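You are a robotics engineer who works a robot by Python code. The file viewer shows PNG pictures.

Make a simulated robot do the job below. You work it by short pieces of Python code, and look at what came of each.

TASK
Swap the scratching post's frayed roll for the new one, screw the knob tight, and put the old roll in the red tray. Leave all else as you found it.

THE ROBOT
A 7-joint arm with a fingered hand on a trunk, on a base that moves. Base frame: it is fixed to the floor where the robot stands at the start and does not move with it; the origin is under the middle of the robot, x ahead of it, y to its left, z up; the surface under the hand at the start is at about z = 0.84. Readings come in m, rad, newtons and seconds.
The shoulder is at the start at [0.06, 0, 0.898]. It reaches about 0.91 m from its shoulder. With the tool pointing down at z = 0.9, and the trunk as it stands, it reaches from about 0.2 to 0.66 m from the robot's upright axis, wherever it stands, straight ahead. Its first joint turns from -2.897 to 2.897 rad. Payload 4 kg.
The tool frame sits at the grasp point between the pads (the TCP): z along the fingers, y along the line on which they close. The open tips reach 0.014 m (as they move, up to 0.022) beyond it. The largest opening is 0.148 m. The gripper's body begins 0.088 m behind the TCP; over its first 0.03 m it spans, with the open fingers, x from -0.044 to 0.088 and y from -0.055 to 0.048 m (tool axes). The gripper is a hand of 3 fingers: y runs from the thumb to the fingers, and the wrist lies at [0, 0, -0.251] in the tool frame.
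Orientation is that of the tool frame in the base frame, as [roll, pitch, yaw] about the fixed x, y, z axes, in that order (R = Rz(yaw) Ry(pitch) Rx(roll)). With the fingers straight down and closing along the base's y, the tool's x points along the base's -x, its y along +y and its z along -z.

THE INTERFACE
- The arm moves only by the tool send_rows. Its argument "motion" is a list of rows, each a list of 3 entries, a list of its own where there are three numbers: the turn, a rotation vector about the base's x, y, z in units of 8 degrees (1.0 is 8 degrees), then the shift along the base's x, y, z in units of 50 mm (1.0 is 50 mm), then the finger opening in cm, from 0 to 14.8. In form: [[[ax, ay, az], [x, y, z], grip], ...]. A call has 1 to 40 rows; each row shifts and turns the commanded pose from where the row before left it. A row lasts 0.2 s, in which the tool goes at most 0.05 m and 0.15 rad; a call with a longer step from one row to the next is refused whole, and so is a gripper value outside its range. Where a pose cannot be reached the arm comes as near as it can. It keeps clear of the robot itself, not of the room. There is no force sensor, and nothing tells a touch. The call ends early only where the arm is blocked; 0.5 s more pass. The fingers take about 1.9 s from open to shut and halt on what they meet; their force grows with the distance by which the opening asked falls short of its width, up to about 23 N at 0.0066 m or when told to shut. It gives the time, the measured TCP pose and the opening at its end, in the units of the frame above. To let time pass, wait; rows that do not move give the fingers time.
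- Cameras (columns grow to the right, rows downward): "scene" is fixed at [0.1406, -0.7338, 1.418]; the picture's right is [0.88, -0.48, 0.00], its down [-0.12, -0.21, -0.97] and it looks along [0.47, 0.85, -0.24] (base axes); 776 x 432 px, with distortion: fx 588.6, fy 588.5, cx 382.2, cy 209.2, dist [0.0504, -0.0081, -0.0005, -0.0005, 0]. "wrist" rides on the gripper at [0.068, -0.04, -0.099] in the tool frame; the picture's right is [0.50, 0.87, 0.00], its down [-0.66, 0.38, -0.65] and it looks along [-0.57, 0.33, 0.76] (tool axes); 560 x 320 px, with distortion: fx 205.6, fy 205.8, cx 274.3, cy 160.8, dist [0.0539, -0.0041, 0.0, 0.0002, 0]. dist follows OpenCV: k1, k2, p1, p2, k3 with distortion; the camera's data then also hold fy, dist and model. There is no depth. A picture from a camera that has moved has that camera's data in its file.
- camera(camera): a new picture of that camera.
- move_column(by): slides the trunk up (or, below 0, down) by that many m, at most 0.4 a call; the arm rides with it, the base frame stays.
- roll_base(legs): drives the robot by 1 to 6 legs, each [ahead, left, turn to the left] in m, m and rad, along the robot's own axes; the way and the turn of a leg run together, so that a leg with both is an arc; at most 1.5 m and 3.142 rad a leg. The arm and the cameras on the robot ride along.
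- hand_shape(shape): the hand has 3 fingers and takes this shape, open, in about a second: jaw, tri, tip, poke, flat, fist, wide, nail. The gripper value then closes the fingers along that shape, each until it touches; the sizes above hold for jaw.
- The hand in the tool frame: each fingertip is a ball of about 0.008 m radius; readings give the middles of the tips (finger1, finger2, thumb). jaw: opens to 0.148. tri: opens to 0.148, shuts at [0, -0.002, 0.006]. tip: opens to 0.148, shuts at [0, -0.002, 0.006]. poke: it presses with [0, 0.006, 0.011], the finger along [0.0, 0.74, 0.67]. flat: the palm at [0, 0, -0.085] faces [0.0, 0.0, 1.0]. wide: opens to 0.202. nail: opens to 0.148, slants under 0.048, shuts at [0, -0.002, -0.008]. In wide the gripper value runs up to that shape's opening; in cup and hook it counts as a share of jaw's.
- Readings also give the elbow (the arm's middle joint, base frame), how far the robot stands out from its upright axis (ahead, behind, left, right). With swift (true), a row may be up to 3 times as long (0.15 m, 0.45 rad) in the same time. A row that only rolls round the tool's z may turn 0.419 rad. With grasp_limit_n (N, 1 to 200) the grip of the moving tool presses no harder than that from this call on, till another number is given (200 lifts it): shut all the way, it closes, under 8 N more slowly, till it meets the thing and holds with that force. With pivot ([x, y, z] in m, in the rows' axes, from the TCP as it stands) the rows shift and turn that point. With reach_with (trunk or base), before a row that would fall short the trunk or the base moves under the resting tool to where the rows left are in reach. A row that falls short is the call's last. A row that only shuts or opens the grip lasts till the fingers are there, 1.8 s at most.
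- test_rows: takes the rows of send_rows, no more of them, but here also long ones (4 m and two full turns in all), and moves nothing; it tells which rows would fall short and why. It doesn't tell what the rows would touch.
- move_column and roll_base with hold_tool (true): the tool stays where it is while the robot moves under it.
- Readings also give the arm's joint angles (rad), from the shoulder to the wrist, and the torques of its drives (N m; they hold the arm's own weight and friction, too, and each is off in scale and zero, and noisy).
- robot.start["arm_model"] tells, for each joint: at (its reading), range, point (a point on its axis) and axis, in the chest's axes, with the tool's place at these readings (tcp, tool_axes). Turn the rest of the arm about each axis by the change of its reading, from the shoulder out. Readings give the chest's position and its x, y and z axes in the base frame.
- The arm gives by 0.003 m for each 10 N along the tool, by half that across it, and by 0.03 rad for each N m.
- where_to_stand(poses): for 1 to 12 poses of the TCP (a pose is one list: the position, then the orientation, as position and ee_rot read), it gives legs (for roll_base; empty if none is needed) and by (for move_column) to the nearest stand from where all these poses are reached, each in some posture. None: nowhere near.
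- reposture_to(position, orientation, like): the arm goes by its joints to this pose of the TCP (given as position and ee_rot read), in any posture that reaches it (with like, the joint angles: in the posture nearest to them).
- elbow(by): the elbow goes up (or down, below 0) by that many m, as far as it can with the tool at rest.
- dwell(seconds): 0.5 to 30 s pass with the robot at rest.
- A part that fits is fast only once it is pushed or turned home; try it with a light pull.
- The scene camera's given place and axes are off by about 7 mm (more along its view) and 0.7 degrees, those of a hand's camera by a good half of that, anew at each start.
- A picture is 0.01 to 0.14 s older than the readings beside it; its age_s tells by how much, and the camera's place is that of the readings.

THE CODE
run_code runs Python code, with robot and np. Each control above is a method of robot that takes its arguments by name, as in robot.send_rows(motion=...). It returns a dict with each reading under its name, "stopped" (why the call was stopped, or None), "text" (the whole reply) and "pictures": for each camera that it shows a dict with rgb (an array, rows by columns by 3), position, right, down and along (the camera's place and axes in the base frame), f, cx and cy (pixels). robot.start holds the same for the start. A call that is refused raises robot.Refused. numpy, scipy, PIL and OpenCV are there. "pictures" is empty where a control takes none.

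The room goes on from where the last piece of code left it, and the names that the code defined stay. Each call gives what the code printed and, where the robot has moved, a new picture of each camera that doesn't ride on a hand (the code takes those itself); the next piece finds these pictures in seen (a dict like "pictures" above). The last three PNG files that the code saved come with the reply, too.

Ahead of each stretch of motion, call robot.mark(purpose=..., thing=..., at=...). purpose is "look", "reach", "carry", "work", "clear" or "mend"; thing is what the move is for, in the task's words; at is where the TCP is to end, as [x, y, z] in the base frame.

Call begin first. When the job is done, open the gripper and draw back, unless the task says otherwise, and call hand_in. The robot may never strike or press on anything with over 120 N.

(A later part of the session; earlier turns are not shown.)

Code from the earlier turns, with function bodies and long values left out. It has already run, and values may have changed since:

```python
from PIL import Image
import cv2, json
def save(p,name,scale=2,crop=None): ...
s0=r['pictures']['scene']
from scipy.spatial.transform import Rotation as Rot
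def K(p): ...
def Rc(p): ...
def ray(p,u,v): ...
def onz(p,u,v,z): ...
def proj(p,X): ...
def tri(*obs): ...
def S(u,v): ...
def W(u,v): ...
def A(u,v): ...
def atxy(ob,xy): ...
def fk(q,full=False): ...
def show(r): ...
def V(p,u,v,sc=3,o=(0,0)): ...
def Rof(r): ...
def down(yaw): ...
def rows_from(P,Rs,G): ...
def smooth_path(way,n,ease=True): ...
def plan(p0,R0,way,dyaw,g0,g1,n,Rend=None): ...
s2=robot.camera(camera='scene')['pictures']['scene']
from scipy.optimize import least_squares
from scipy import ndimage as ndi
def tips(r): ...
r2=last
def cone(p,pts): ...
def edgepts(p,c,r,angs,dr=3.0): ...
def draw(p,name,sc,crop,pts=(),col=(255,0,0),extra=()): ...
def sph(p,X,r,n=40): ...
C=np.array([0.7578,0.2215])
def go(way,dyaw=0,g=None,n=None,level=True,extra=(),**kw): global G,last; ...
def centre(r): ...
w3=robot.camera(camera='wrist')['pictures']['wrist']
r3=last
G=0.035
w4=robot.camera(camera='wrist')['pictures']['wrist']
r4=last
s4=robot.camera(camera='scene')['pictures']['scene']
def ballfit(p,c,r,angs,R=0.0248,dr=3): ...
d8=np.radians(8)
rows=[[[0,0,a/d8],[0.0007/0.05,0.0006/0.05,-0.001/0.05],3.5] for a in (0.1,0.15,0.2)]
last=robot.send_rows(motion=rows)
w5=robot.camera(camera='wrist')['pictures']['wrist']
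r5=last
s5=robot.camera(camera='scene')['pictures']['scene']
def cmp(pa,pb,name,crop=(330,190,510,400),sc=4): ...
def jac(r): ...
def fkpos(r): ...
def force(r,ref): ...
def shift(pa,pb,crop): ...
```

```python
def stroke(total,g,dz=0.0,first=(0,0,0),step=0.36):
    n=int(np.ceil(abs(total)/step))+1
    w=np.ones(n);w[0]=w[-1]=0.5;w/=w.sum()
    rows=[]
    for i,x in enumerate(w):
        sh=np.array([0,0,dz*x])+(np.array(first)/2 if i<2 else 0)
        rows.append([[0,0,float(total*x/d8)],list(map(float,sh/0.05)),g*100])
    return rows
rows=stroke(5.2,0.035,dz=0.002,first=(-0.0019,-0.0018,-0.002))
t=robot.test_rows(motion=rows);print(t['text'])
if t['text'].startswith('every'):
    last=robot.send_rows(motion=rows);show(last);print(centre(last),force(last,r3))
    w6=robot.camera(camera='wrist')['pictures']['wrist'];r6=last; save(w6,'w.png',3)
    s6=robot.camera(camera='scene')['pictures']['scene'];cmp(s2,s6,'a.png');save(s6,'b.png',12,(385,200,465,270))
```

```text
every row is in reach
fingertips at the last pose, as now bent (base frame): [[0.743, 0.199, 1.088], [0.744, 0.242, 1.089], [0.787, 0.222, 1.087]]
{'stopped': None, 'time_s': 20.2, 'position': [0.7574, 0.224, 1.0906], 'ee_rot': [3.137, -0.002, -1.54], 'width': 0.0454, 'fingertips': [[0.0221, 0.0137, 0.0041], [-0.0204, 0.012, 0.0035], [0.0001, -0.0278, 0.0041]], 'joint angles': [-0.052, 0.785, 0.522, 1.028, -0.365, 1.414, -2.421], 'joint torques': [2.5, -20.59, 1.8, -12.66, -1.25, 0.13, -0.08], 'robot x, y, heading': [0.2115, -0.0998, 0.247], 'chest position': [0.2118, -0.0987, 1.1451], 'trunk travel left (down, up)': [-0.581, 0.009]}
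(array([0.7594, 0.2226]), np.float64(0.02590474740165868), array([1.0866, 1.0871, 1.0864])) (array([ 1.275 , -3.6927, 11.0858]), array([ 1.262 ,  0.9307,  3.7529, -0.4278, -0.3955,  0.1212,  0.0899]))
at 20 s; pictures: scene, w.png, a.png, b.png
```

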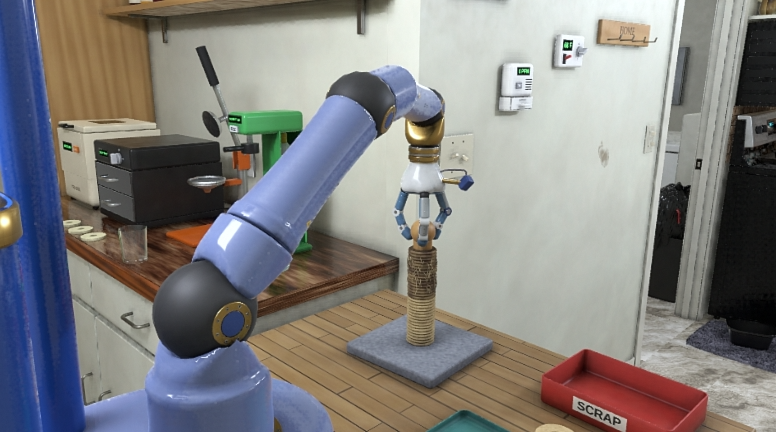

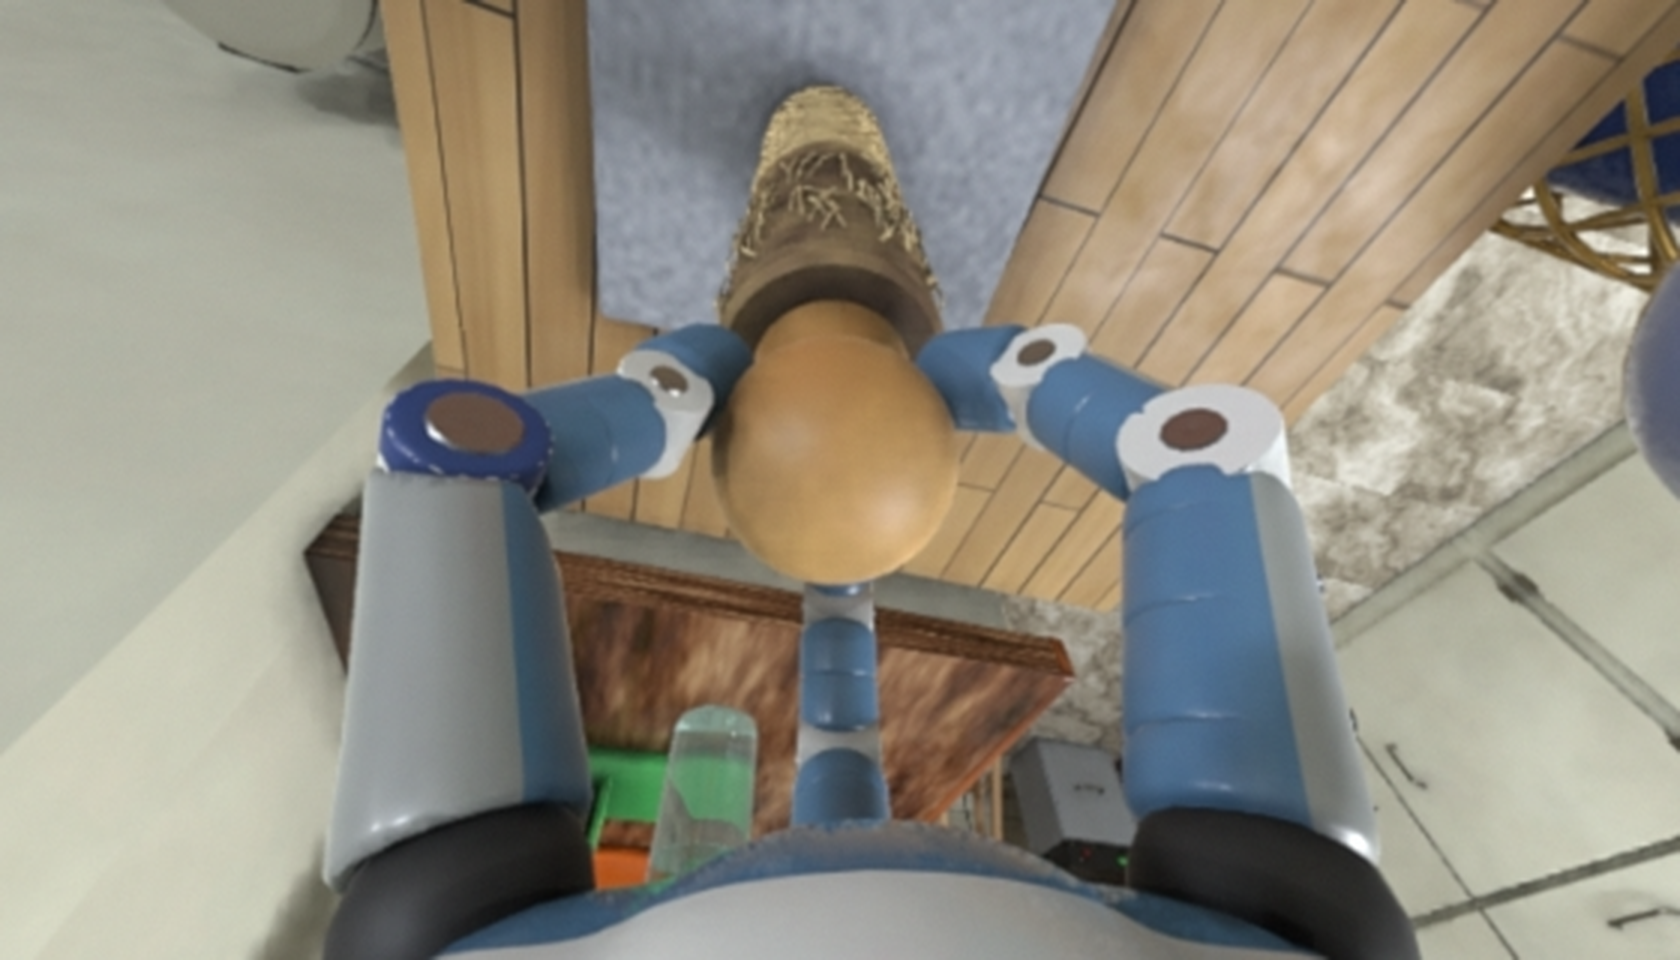

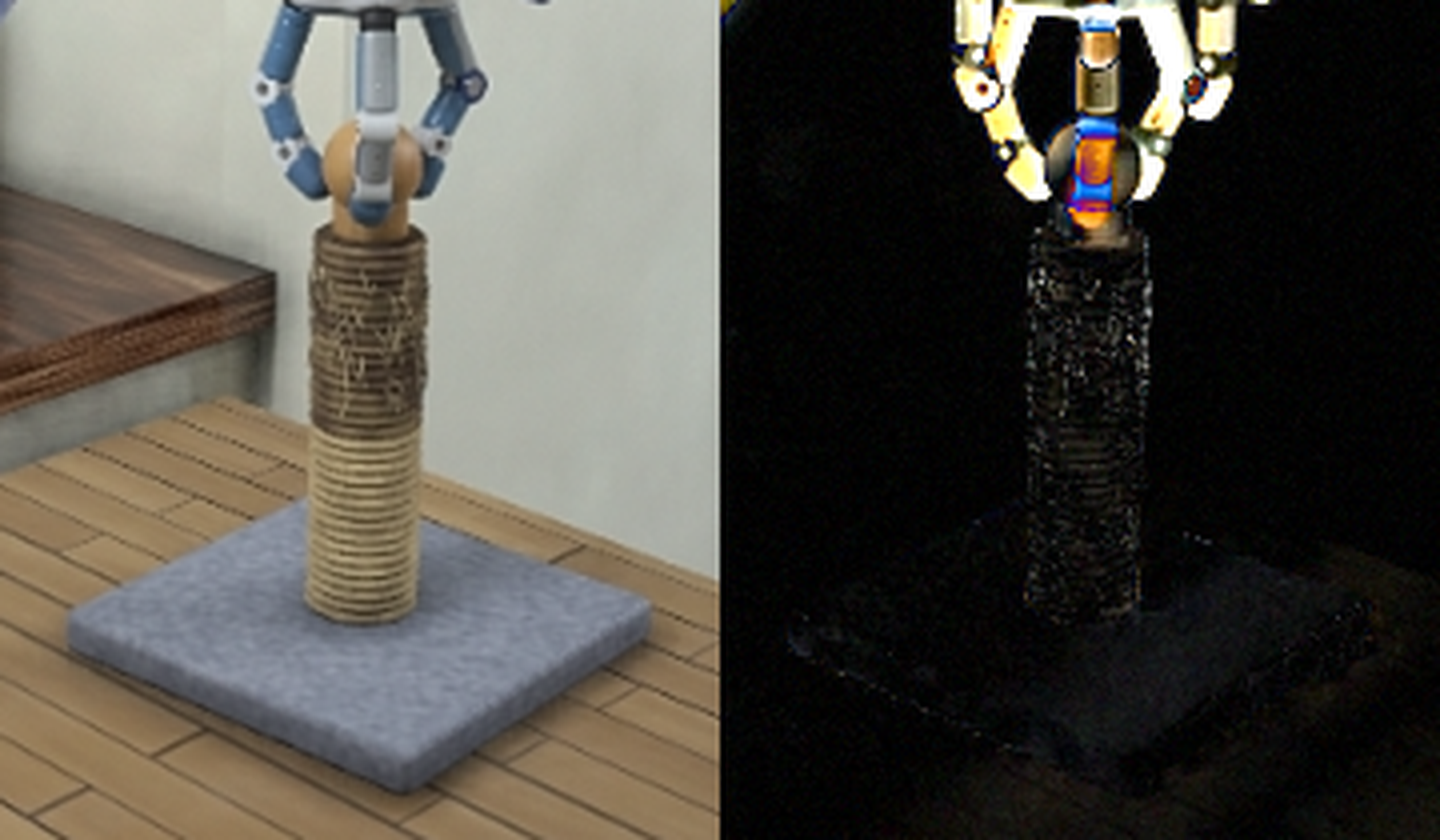

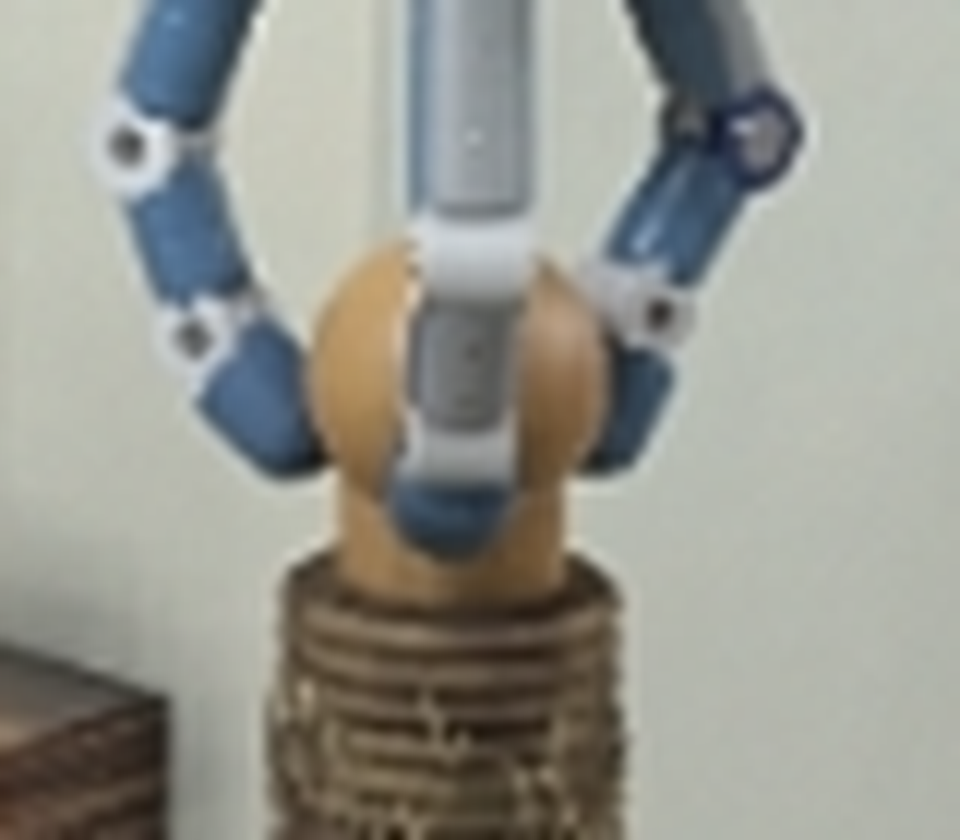

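```python
def side(ps,name,crop,sc,enh=False):
    x0,y0,x1,y1=crop;out=[]
    for p in ps:
        a=np.asarray(p['rgb'])[y0:y1,x0:x1].astype(np.float32)
        if enh:
            g=a.mean(2);g=(ndi.gaussian_filter(g,0.7)-ndi.gaussian_filter(g,4))*14+128;a=np.repeat(g[...,None],3,2)
        out.append(np.clip(a,0,255))
    im=Image.fromarray(np.hstack(out).astype(np.uint8));im.resize((im.width*sc,im.height*sc),Image.BICUBIC).save(name)
def avg(cam,n=6):
    ps=[robot.camera(camera=cam)['pictures'][cam] for _ in range(n)]
    p=dict(ps[0]);p['rgb']=np.mean([np.asarray(q['rgb']).astype(float) for q in ps],0);return p
side([w4,w5,w6],'a.png',(225,80,330,200),5,True)
side([w4,w5,w6],'b.png',(225,80,330,200),5)
side([s2,s4,s5,s6],'c.png',(403,212,443,262),10)
```

```text
at 20 s; pictures: a.png, b.png, c.png
```

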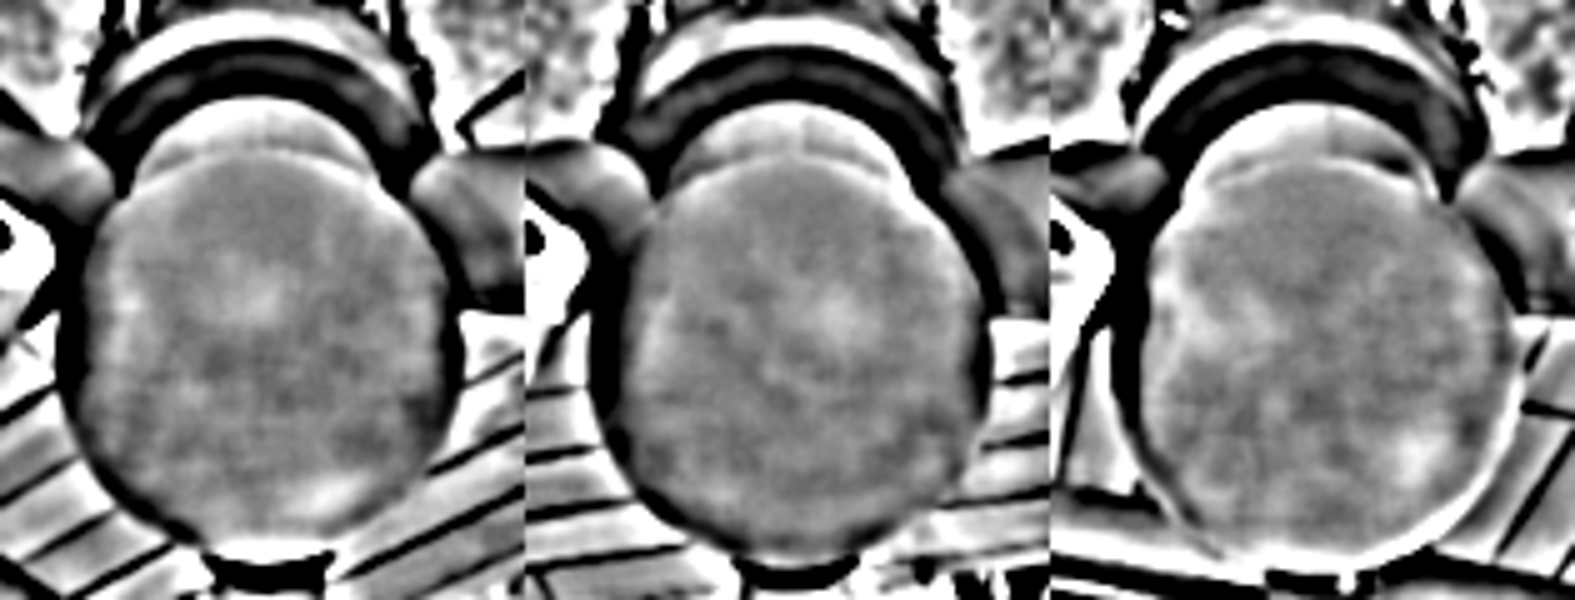

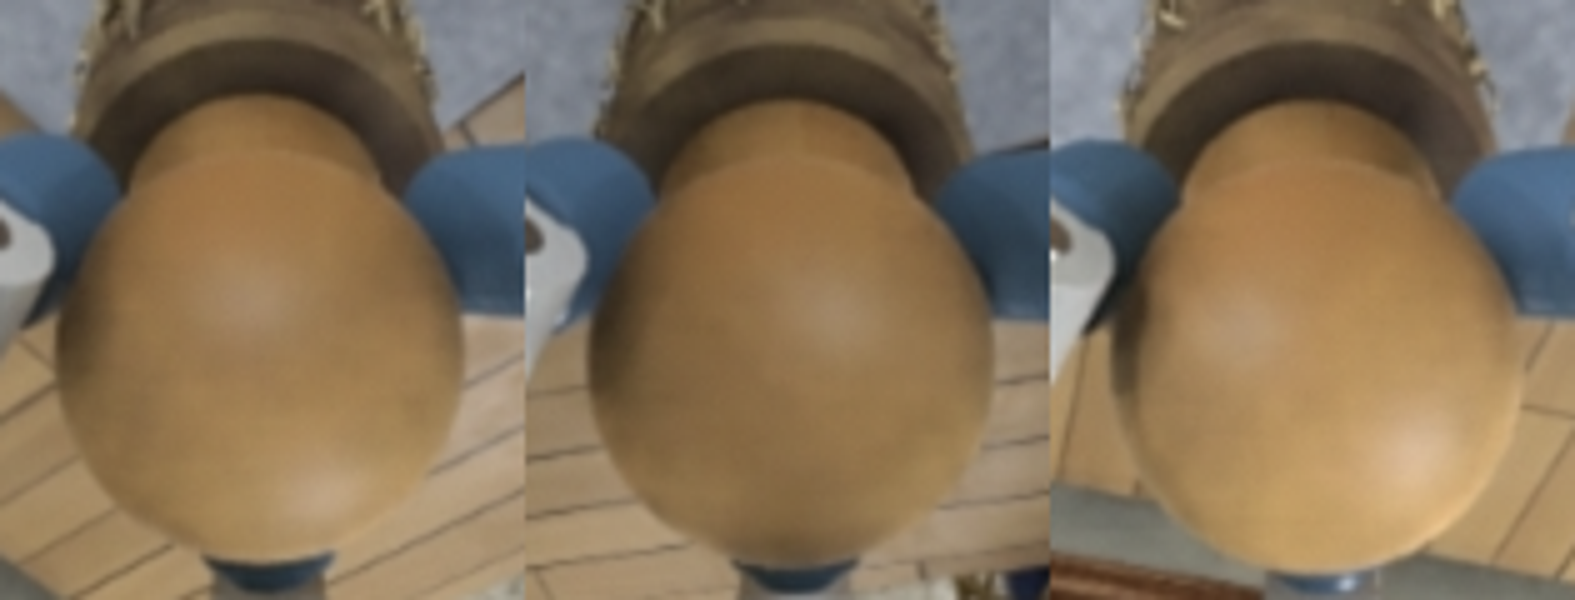

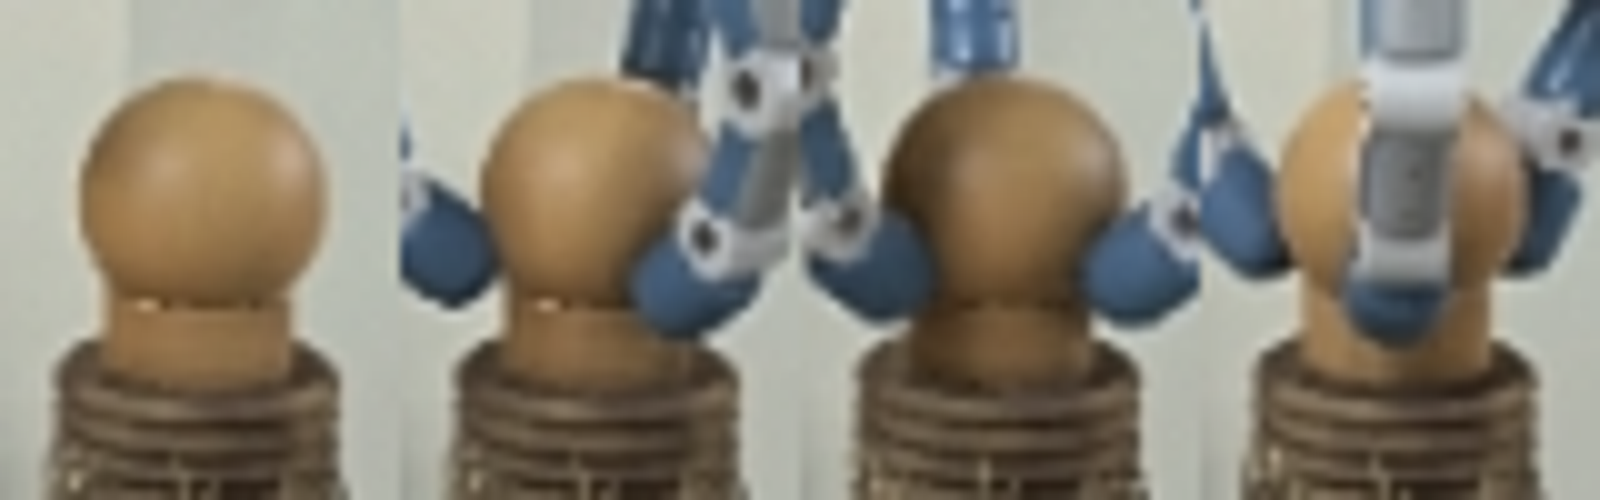

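```python
def griprow(g): return [[[0,0,0],[0,0,0],g*100]]
def send(rows,**kw):
    global last,G
    last=robot.send_rows(motion=rows,**kw);G=rows[-1][2]/100;show(last);return last
robot.mark(purpose='work',thing='knob',at=[C[0],C[1],1.098])
rows=griprow(0.066)+stroke(-5.7,0.066,dz=0.007,step=0.41)
print(robot.test_rows(motion=rows)['text'])
send(rows); r7=last; w7=avg('wrist',3); s7=avg('scene',4)
print(robot.test_rows(motion=griprow(0.035)+stroke(6.1,0.035,dz=0.001,step=0.4))['text'])
side([w3,w7],'a.png',(200,60,360,220),5)
side([s2,s7],'c.png',(393,202,453,272),10)
for p in (w3,w7): print(ballfit(p,V(p,827,440)[1:],40.5,np.radians(np.r_[20:70:6,110:165:6]),dr=4)[:2])
```

```text
every row is in reach
fingertips at the last pose, as now bent (base frame): [[0.759, 0.196, 1.095], [0.736, 0.232, 1.096], [0.781, 0.238, 1.095]]
{'stopped': None, 'time_s': 25.5, 'position': [0.7576, 0.2218, 1.0988], 'ee_rot': [3.141, -0.001, -0.958], 'width': 0.0654, 'fingertips': [[0.0354, 0.02, 0.006], [-0.0361, 0.0206, 0.0046], [0.0004, -0.0402, 0.0056]], 'joint angles': [-0.581, 0.785, -0.562, 1.021, 0.389, 1.429, 2.887], 'joint torques': [-1.44, -15.9, -1.59, -8.28, 0.07, -0.37, -0.09], 'robot x, y, heading': [0.2116, -0.0998, 0.247], 'chest position': [0.2108, -0.0984, 1.1456], 'trunk travel left (down, up)': [-0.581, 0.009]}
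every row is in reach
fingertips at the last pose, as now bent (base frame): [[0.754, 0.181, 1.094], [0.724, 0.246, 1.095], [0.795, 0.239, 1.094]]
(array([0.757 , 0.2199, 1.0903]), np.float64(0.0040516929158732696))
(array([0.7525, 0.2229, 1.0894]), np.float64(0.005747861782740558))
at 25 s; pictures: scene, a.png, c.png
```

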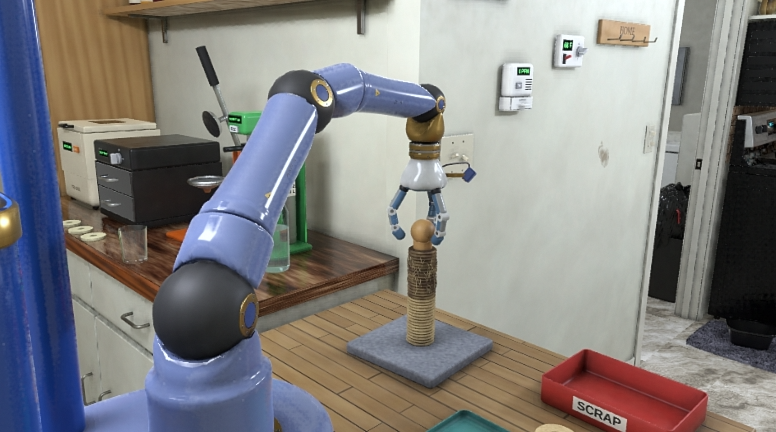

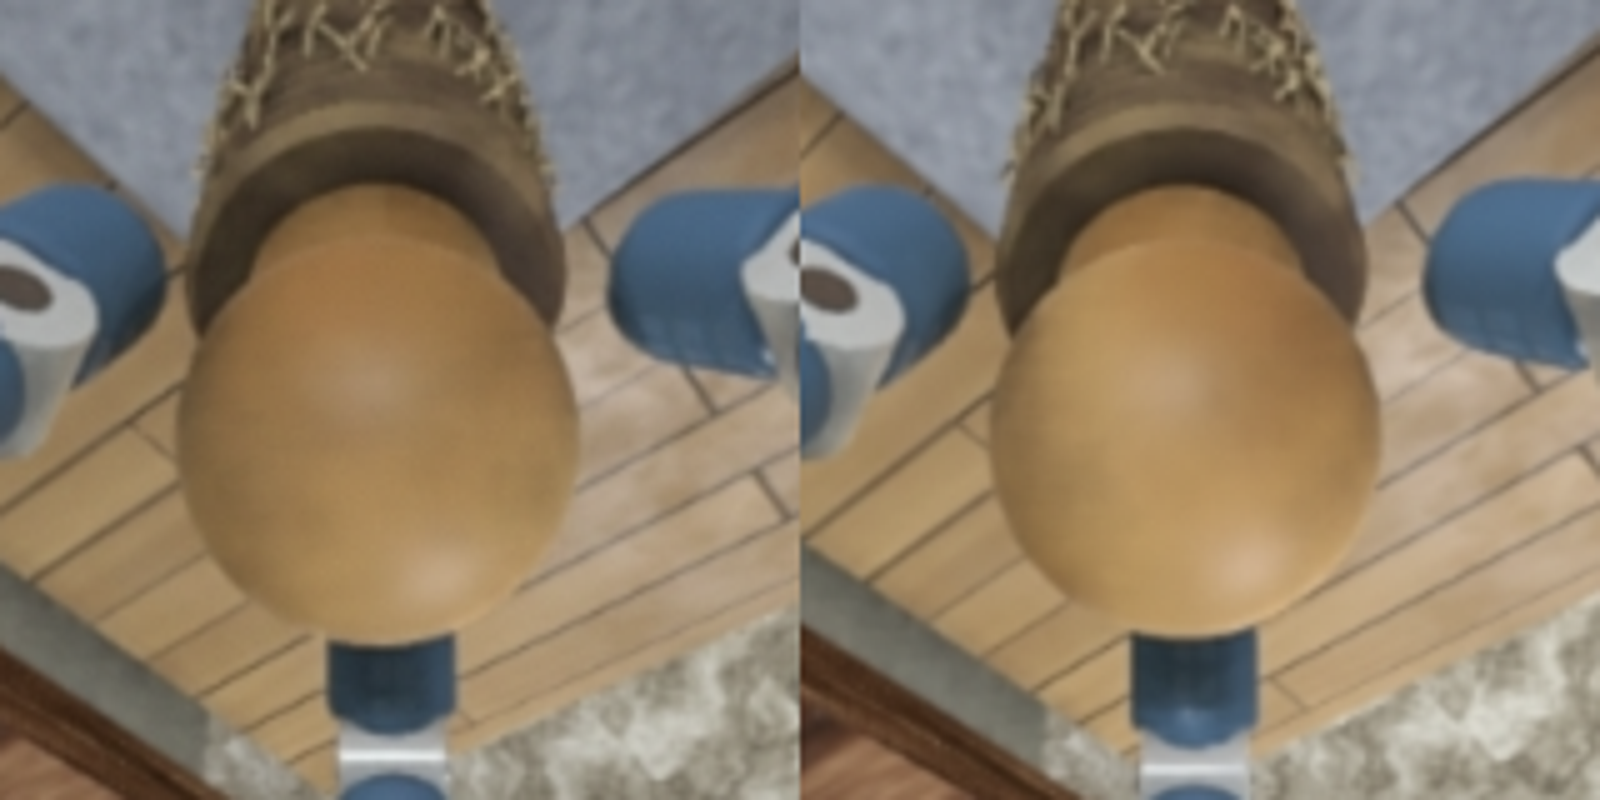

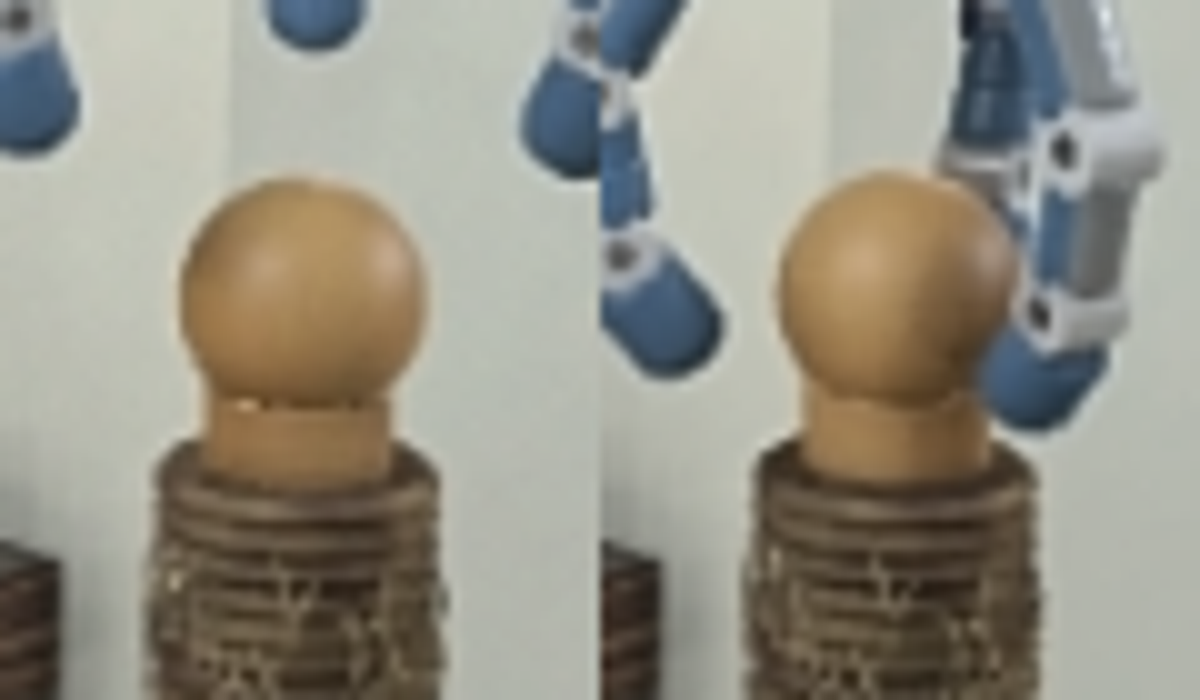

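```python
send(griprow(0.035)); r8=last; print(force(last,r7))
send(stroke(6.1,0.035,dz=0.001,step=0.4)); r9=last; print(centre(last),force(last,r7))
w9=avg('wrist',3); s9=avg('scene',4)
side([w7,w9],'a.png',(200,60,360,220),5)
side([s2,s7,s9],'c.png',(398,202,448,272),10)
```

```text
{'stopped': None, 'time_s': 26.6, 'position': [0.7585, 0.2215, 1.0964], 'ee_rot': [3.141, -0.001, -0.958], 'width': 0.0462, 'fingertips': [[0.0244, 0.0138, 0.0039], [-0.0229, 0.0136, 0.004], [-0.0002, -0.0296, 0.0044]], 'joint angles': [-0.581, 0.787, -0.562, 1.023, 0.389, 1.426, 2.885], 'joint torques': [-1.54, -18.08, -1.51, -8.86, 0.06, 0.38, -0.1], 'robot x, y, heading': [0.2116, -0.0998, 0.247], 'chest position': [0.2112, -0.0982, 1.1455], 'trunk travel left (down, up)': [-0.581, 0.009]}
(array([-2.7685, -1.0675,  4.1169]), array([ 0.2218, -0.0235,  0.2652, -0.0546,  0.0016,  0.0062, -0.0099]))
{'stopped': None, 'time_s': 31.0, 'position': [0.7579, 0.222, 1.0983], 'ee_rot': [-3.139, -0.005, -1.146], 'width': 0.0462, 'fingertips': [[0.0238, 0.0126, 0.0048], [-0.0224, 0.0124, 0.0037], [-0.0002, -0.0296, 0.0044]], 'joint angles': [-0.009, 0.792, 0.618, 1.028, -0.433, 1.435, -2.782], 'joint torques': [-1.59, -20.74, 3.53, -11.69, 0.07, 0.06, -0.13], 'robot x, y, heading': [0.2116, -0.0998, 0.247], 'chest position': [0.211, -0.0987, 1.1445], 'trunk travel left (down, up)': [-0.581, 0.009]}
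(array([0.7603, 0.2222]), np.float64(0.027394923326475005), array([1.0936, 1.0945, 1.094 ])) (array([-1.9427,  0.4317, 10.8986]), array([ 0.6559,  1.0742,  3.2051, -0.6746, -0.4074,  0.1641, -0.04  ]))
at 31 s; pictures: scene, a.png, c.png
```

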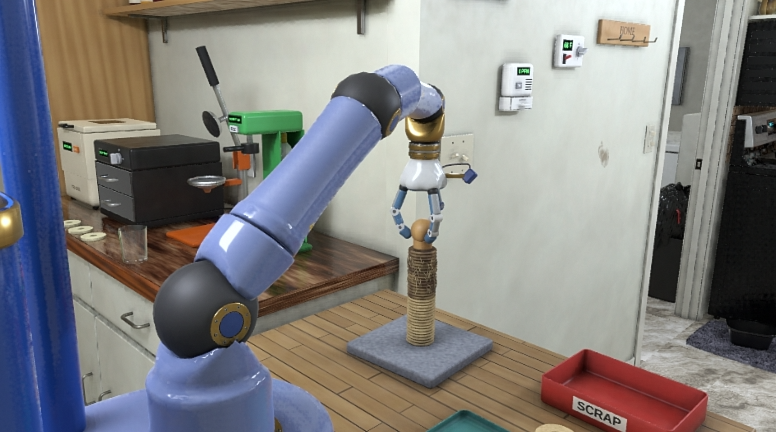

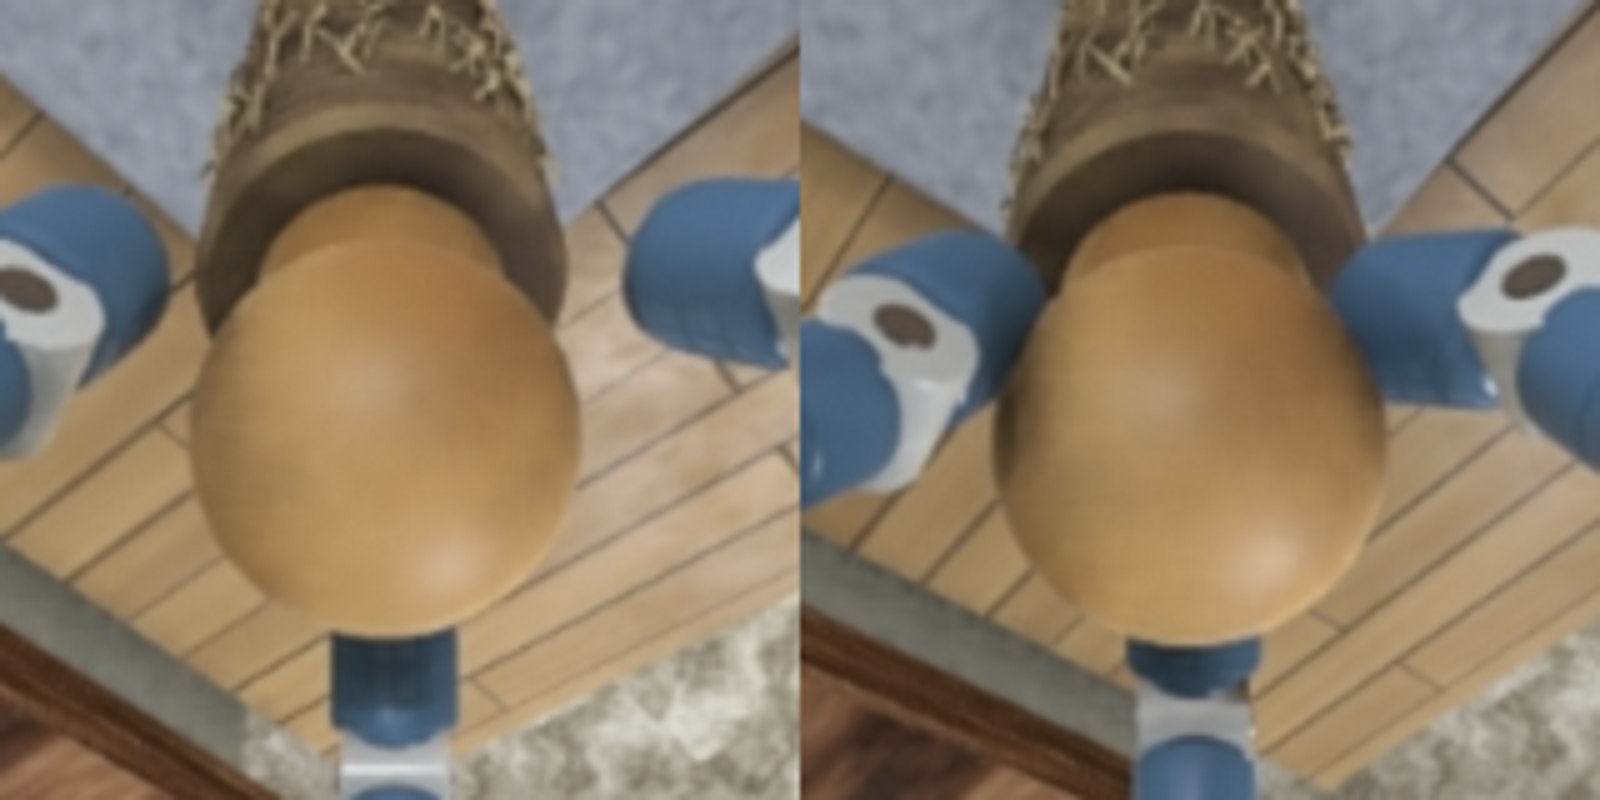

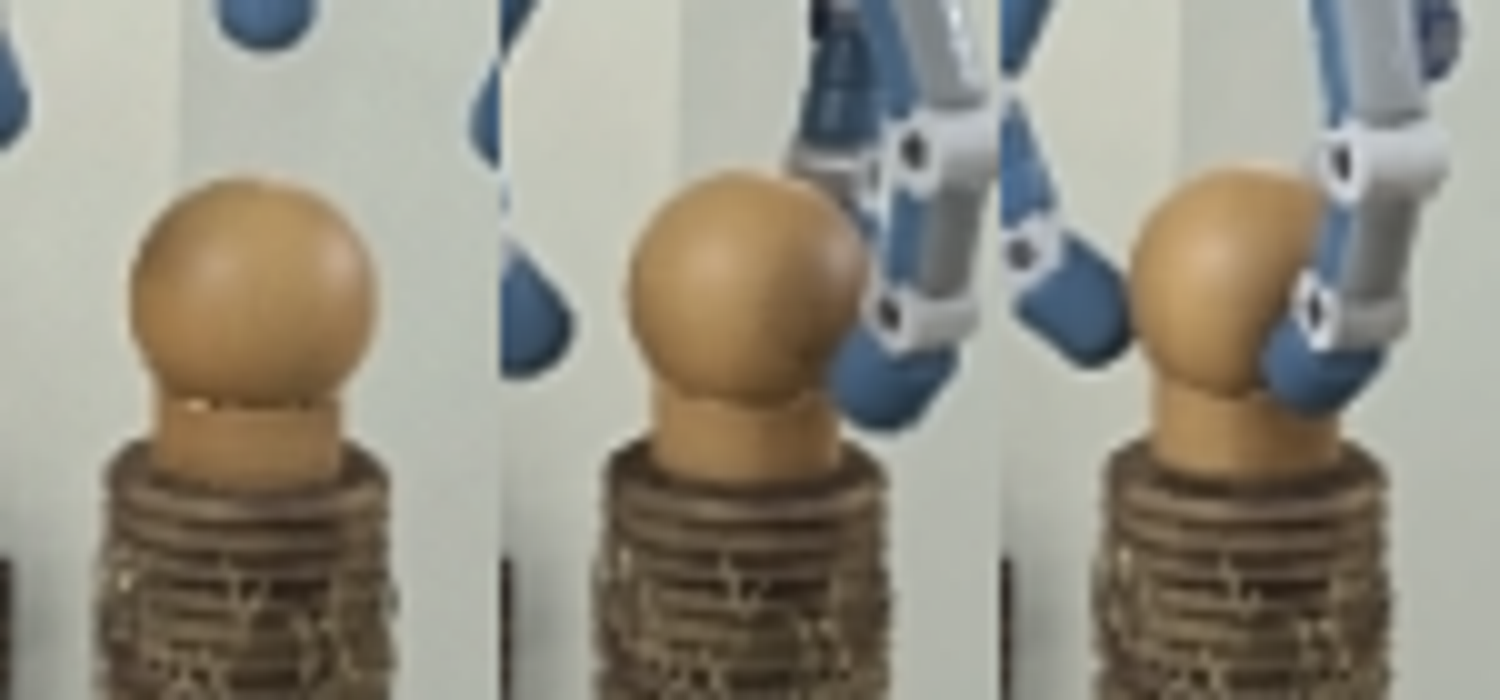

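```python
def cycle():
    send(griprow(0.066)+stroke(-6.1,0.066,dz=0.0003,step=0.41)+griprow(0.035)+stroke(6.1,0.035,dz=0.001,step=0.4))
    print(centre(last),force(last,r7))
cycle(); r10=last
w10=avg('wrist',3); s10=avg('scene',4)
side([w9,w10],'a.png',(200,60,360,220),5)
side([s2,s9,s10],'c.png',(398,202,448,272),10)
```

```text
{'stopped': None, 'time_s': 40.3, 'position': [0.7589, 0.2233, 1.102], 'ee_rot': [-3.136, -0.002, -1.145], 'width': 0.0468, 'fingertips': [[0.0242, 0.0139, 0.0039], [-0.0224, 0.0124, 0.0037], [-0.0002, -0.0296, 0.0044]], 'joint angles': [-0.016, 0.787, 0.602, 1.023, -0.419, 1.435, -2.789], 'joint torques': [0.27, -17.01, 2.49, -8.73, -0.35, 0.5, -0.12], 'robot x, y, heading': [0.2115, -0.0998, 0.247], 'chest position': [0.2111, -0.0998, 1.1464], 'trunk travel left (down, up)': [-0.581, 0.009]}
(array([0.7612, 0.2228]), np.float64(0.02775081603472344), array([1.0981, 1.0982, 1.0978])) (array([-2.2216, -2.1709,  3.7926]), array([ 1.3305,  0.8644,  3.9478, -0.0363, -0.4203,  0.0956, -0.03  ]))
at 40 s; pictures: scene, a.png, c.png
```

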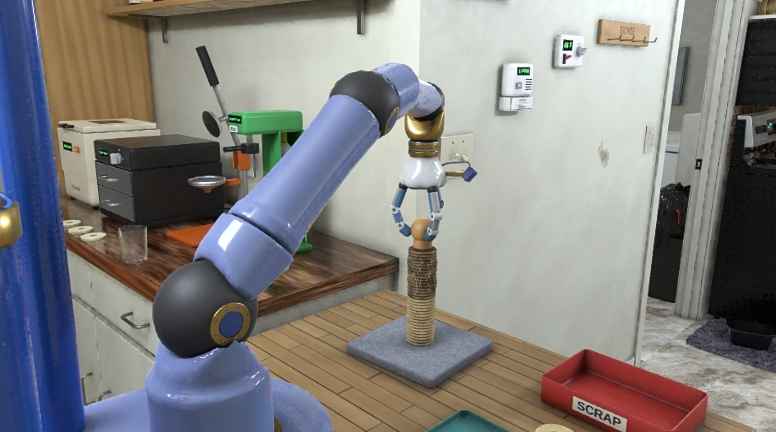

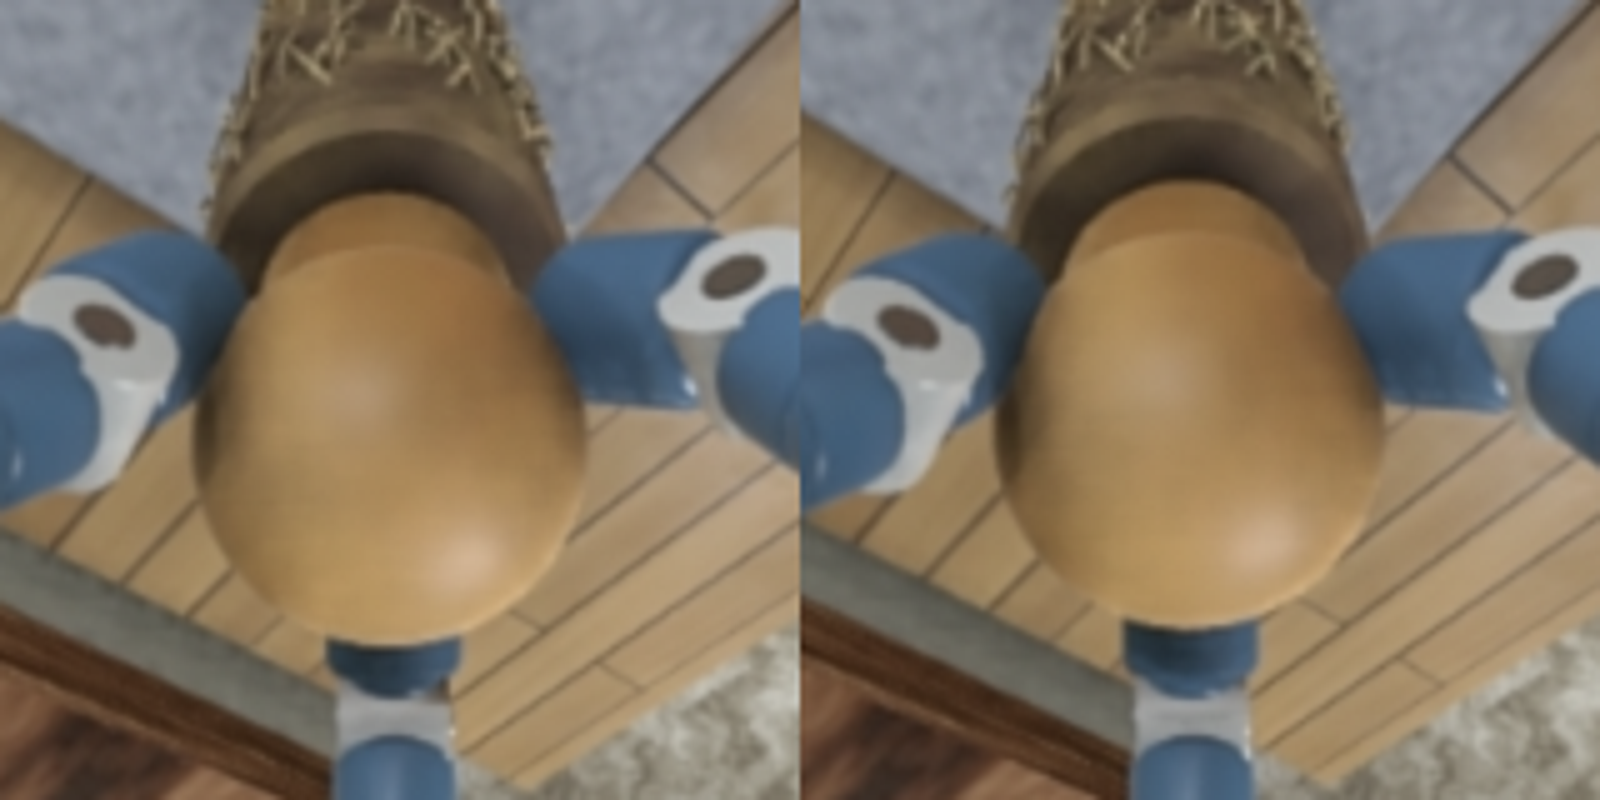

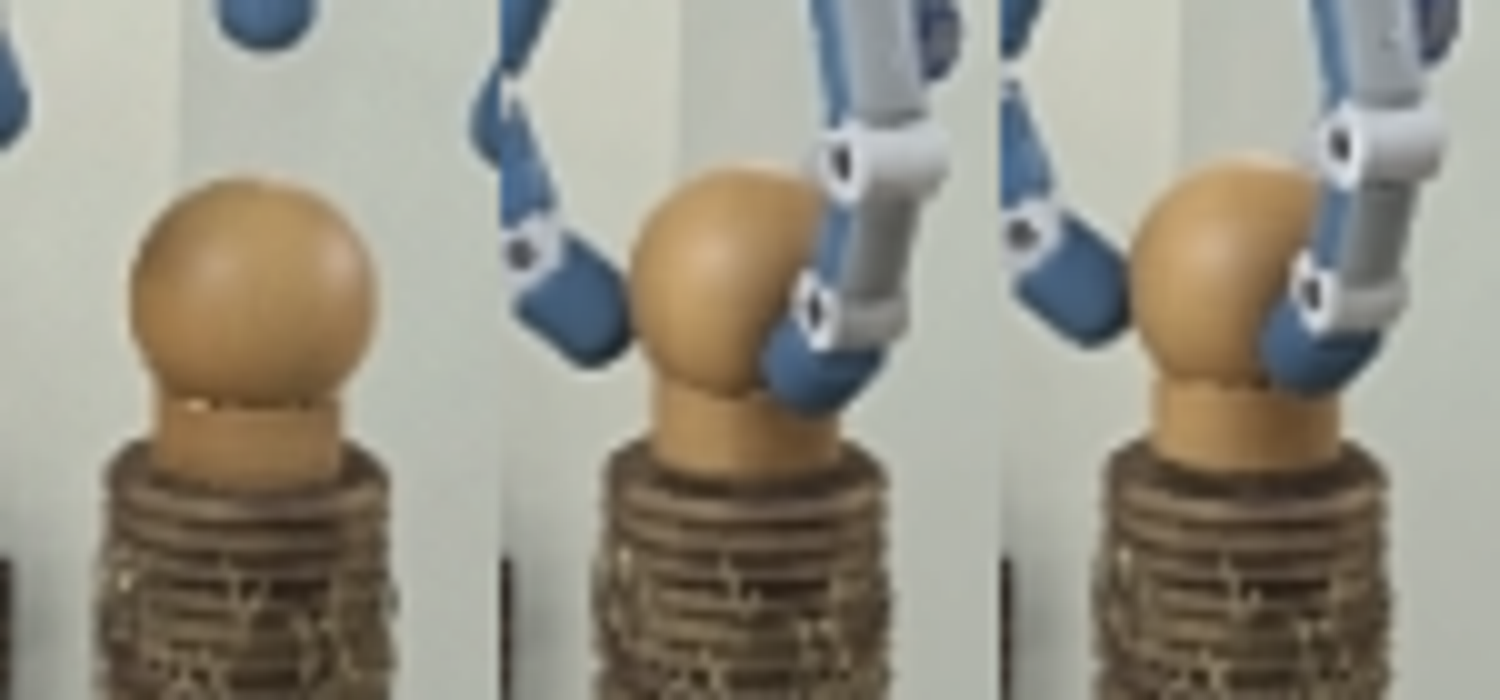

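```python
send([[[0,0,0],[0,0,0.003/0.05],3.5]]); r11=last; print(force(last,r10))
w11=avg('wrist',3); s11=avg('scene',4)
side([w10,w11],'a.png',(200,60,360,220),5)
side([s2,s10,s11],'c.png',(398,202,448,272),10)
```

```text
{'stopped': None, 'time_s': 40.6, 'position': [0.759, 0.2234, 1.1025], 'ee_rot': [-3.14, -0.002, -1.146], 'width': 0.0464, 'fingertips': [[0.0251, 0.0139, 0.0045], [-0.0224, 0.0124, 0.0037], [-0.0002, -0.0296, 0.0044]], 'joint angles': [-0.016, 0.787, 0.6, 1.018, -0.419, 1.44, -2.789], 'joint torques': [0.94, -20.13, 2.47, -13.19, -0.74, -0.03, -0.15], 'robot x, y, heading': [0.2116, -0.0998, 0.247], 'chest position': [0.2112, -0.0994, 1.1462], 'trunk travel left (down, up)': [-0.581, 0.009]}
(array([3.2752, 0.4382, 6.7979]), array([-0.1165,  0.7746, -0.2446, -1.5328,  0.1084,  0.1391, -0.0301]))
at 41 s; pictures: scene, a.png, c.png
```

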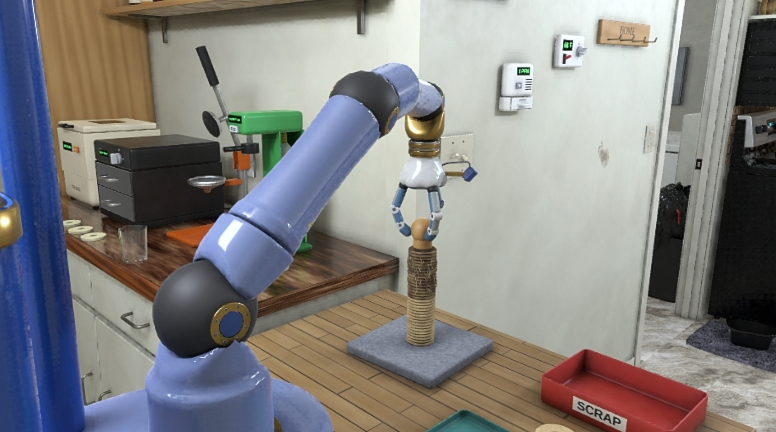

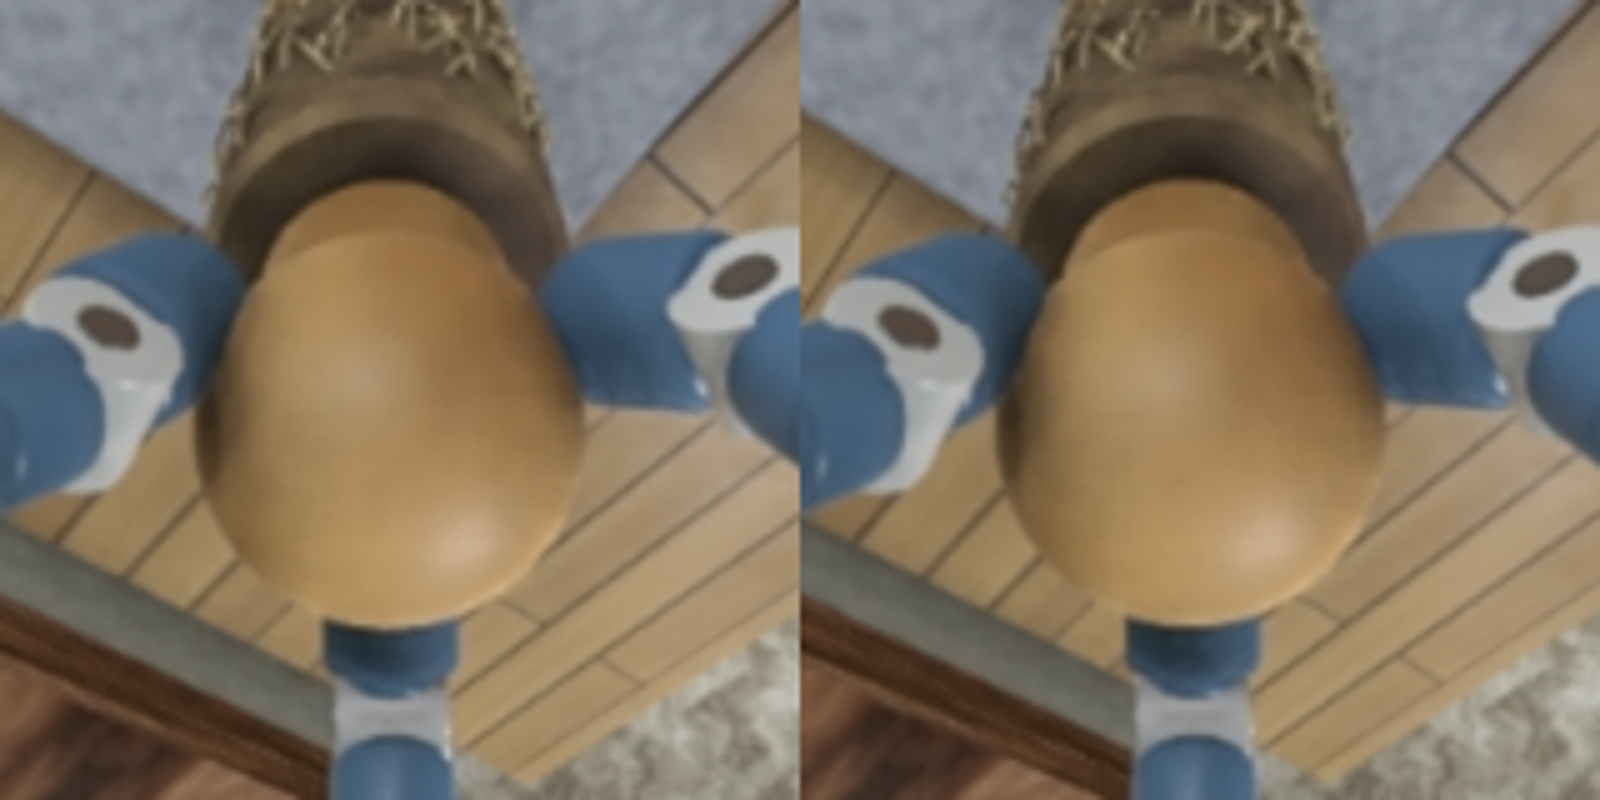

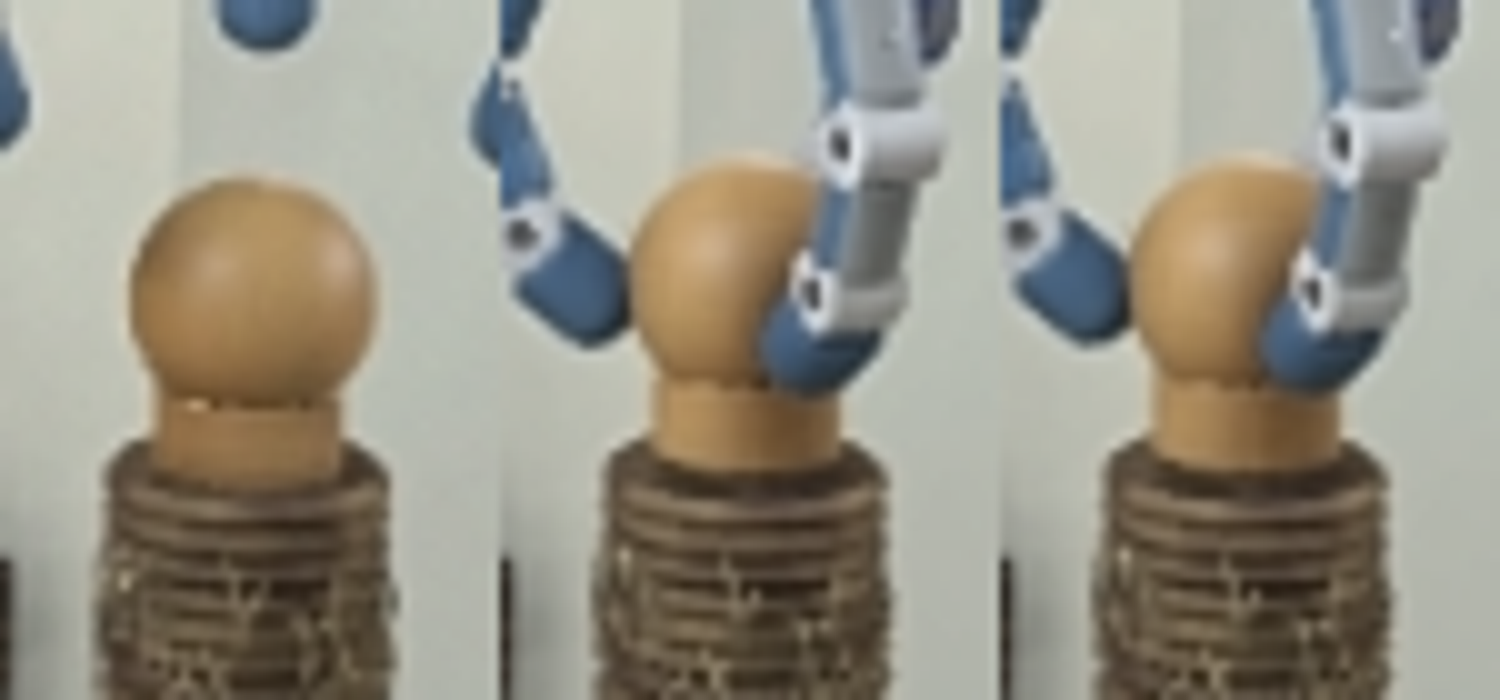

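```python
def cycle(dzb=-0.0027,dzf=0.004):
    send(griprow(0.066)+stroke(-6.1,0.066,dz=dzb,step=0.41)+griprow(0.035)+stroke(6.1,0.035,dz=dzf,step=0.4))
    print(centre(last),force(last,r10))
cycle(-0.0035); r12=last
w12=avg('wrist',3); s12=avg('scene',4)
side([w11,w12],'a.png',(200,60,360,220),5)
side([s2,s11,s12],'c.png',(398,202,448,272),10)
```

```text
{'stopped': None, 'time_s': 49.9, 'position': [0.7574, 0.2215, 1.1049], 'ee_rot': [-3.141, -0.005, -1.145], 'width': 0.0472, 'fingertips': [[0.0238, 0.0141, 0.0029], [-0.0237, 0.0138, 0.0038], [-0.0006, -0.0291, 0.0058]], 'joint angles': [-0.012, 0.796, 0.62, 1.007, -0.436, 1.452, -2.786], 'joint torques': [-0.38, -19.29, 3.48, -10.79, 0.08, 0.57, -0.15], 'robot x, y, heading': [0.2116, -0.0998, 0.247], 'chest position': [0.2114, -0.0996, 1.1463], 'trunk travel left (down, up)': [-0.581, 0.009]}
(array([0.7584, 0.2218]), np.float64(0.028079038889125586), array([1.1021, 1.101 , 1.0991])) (array([-0.9641,  0.9249,  4.9054]), array([ 0.0972,  0.3998, -0.1549, -0.8116,  0.1033,  0.0621, -0.03  ]))
at 50 s; pictures: scene, a.png, c.png
```

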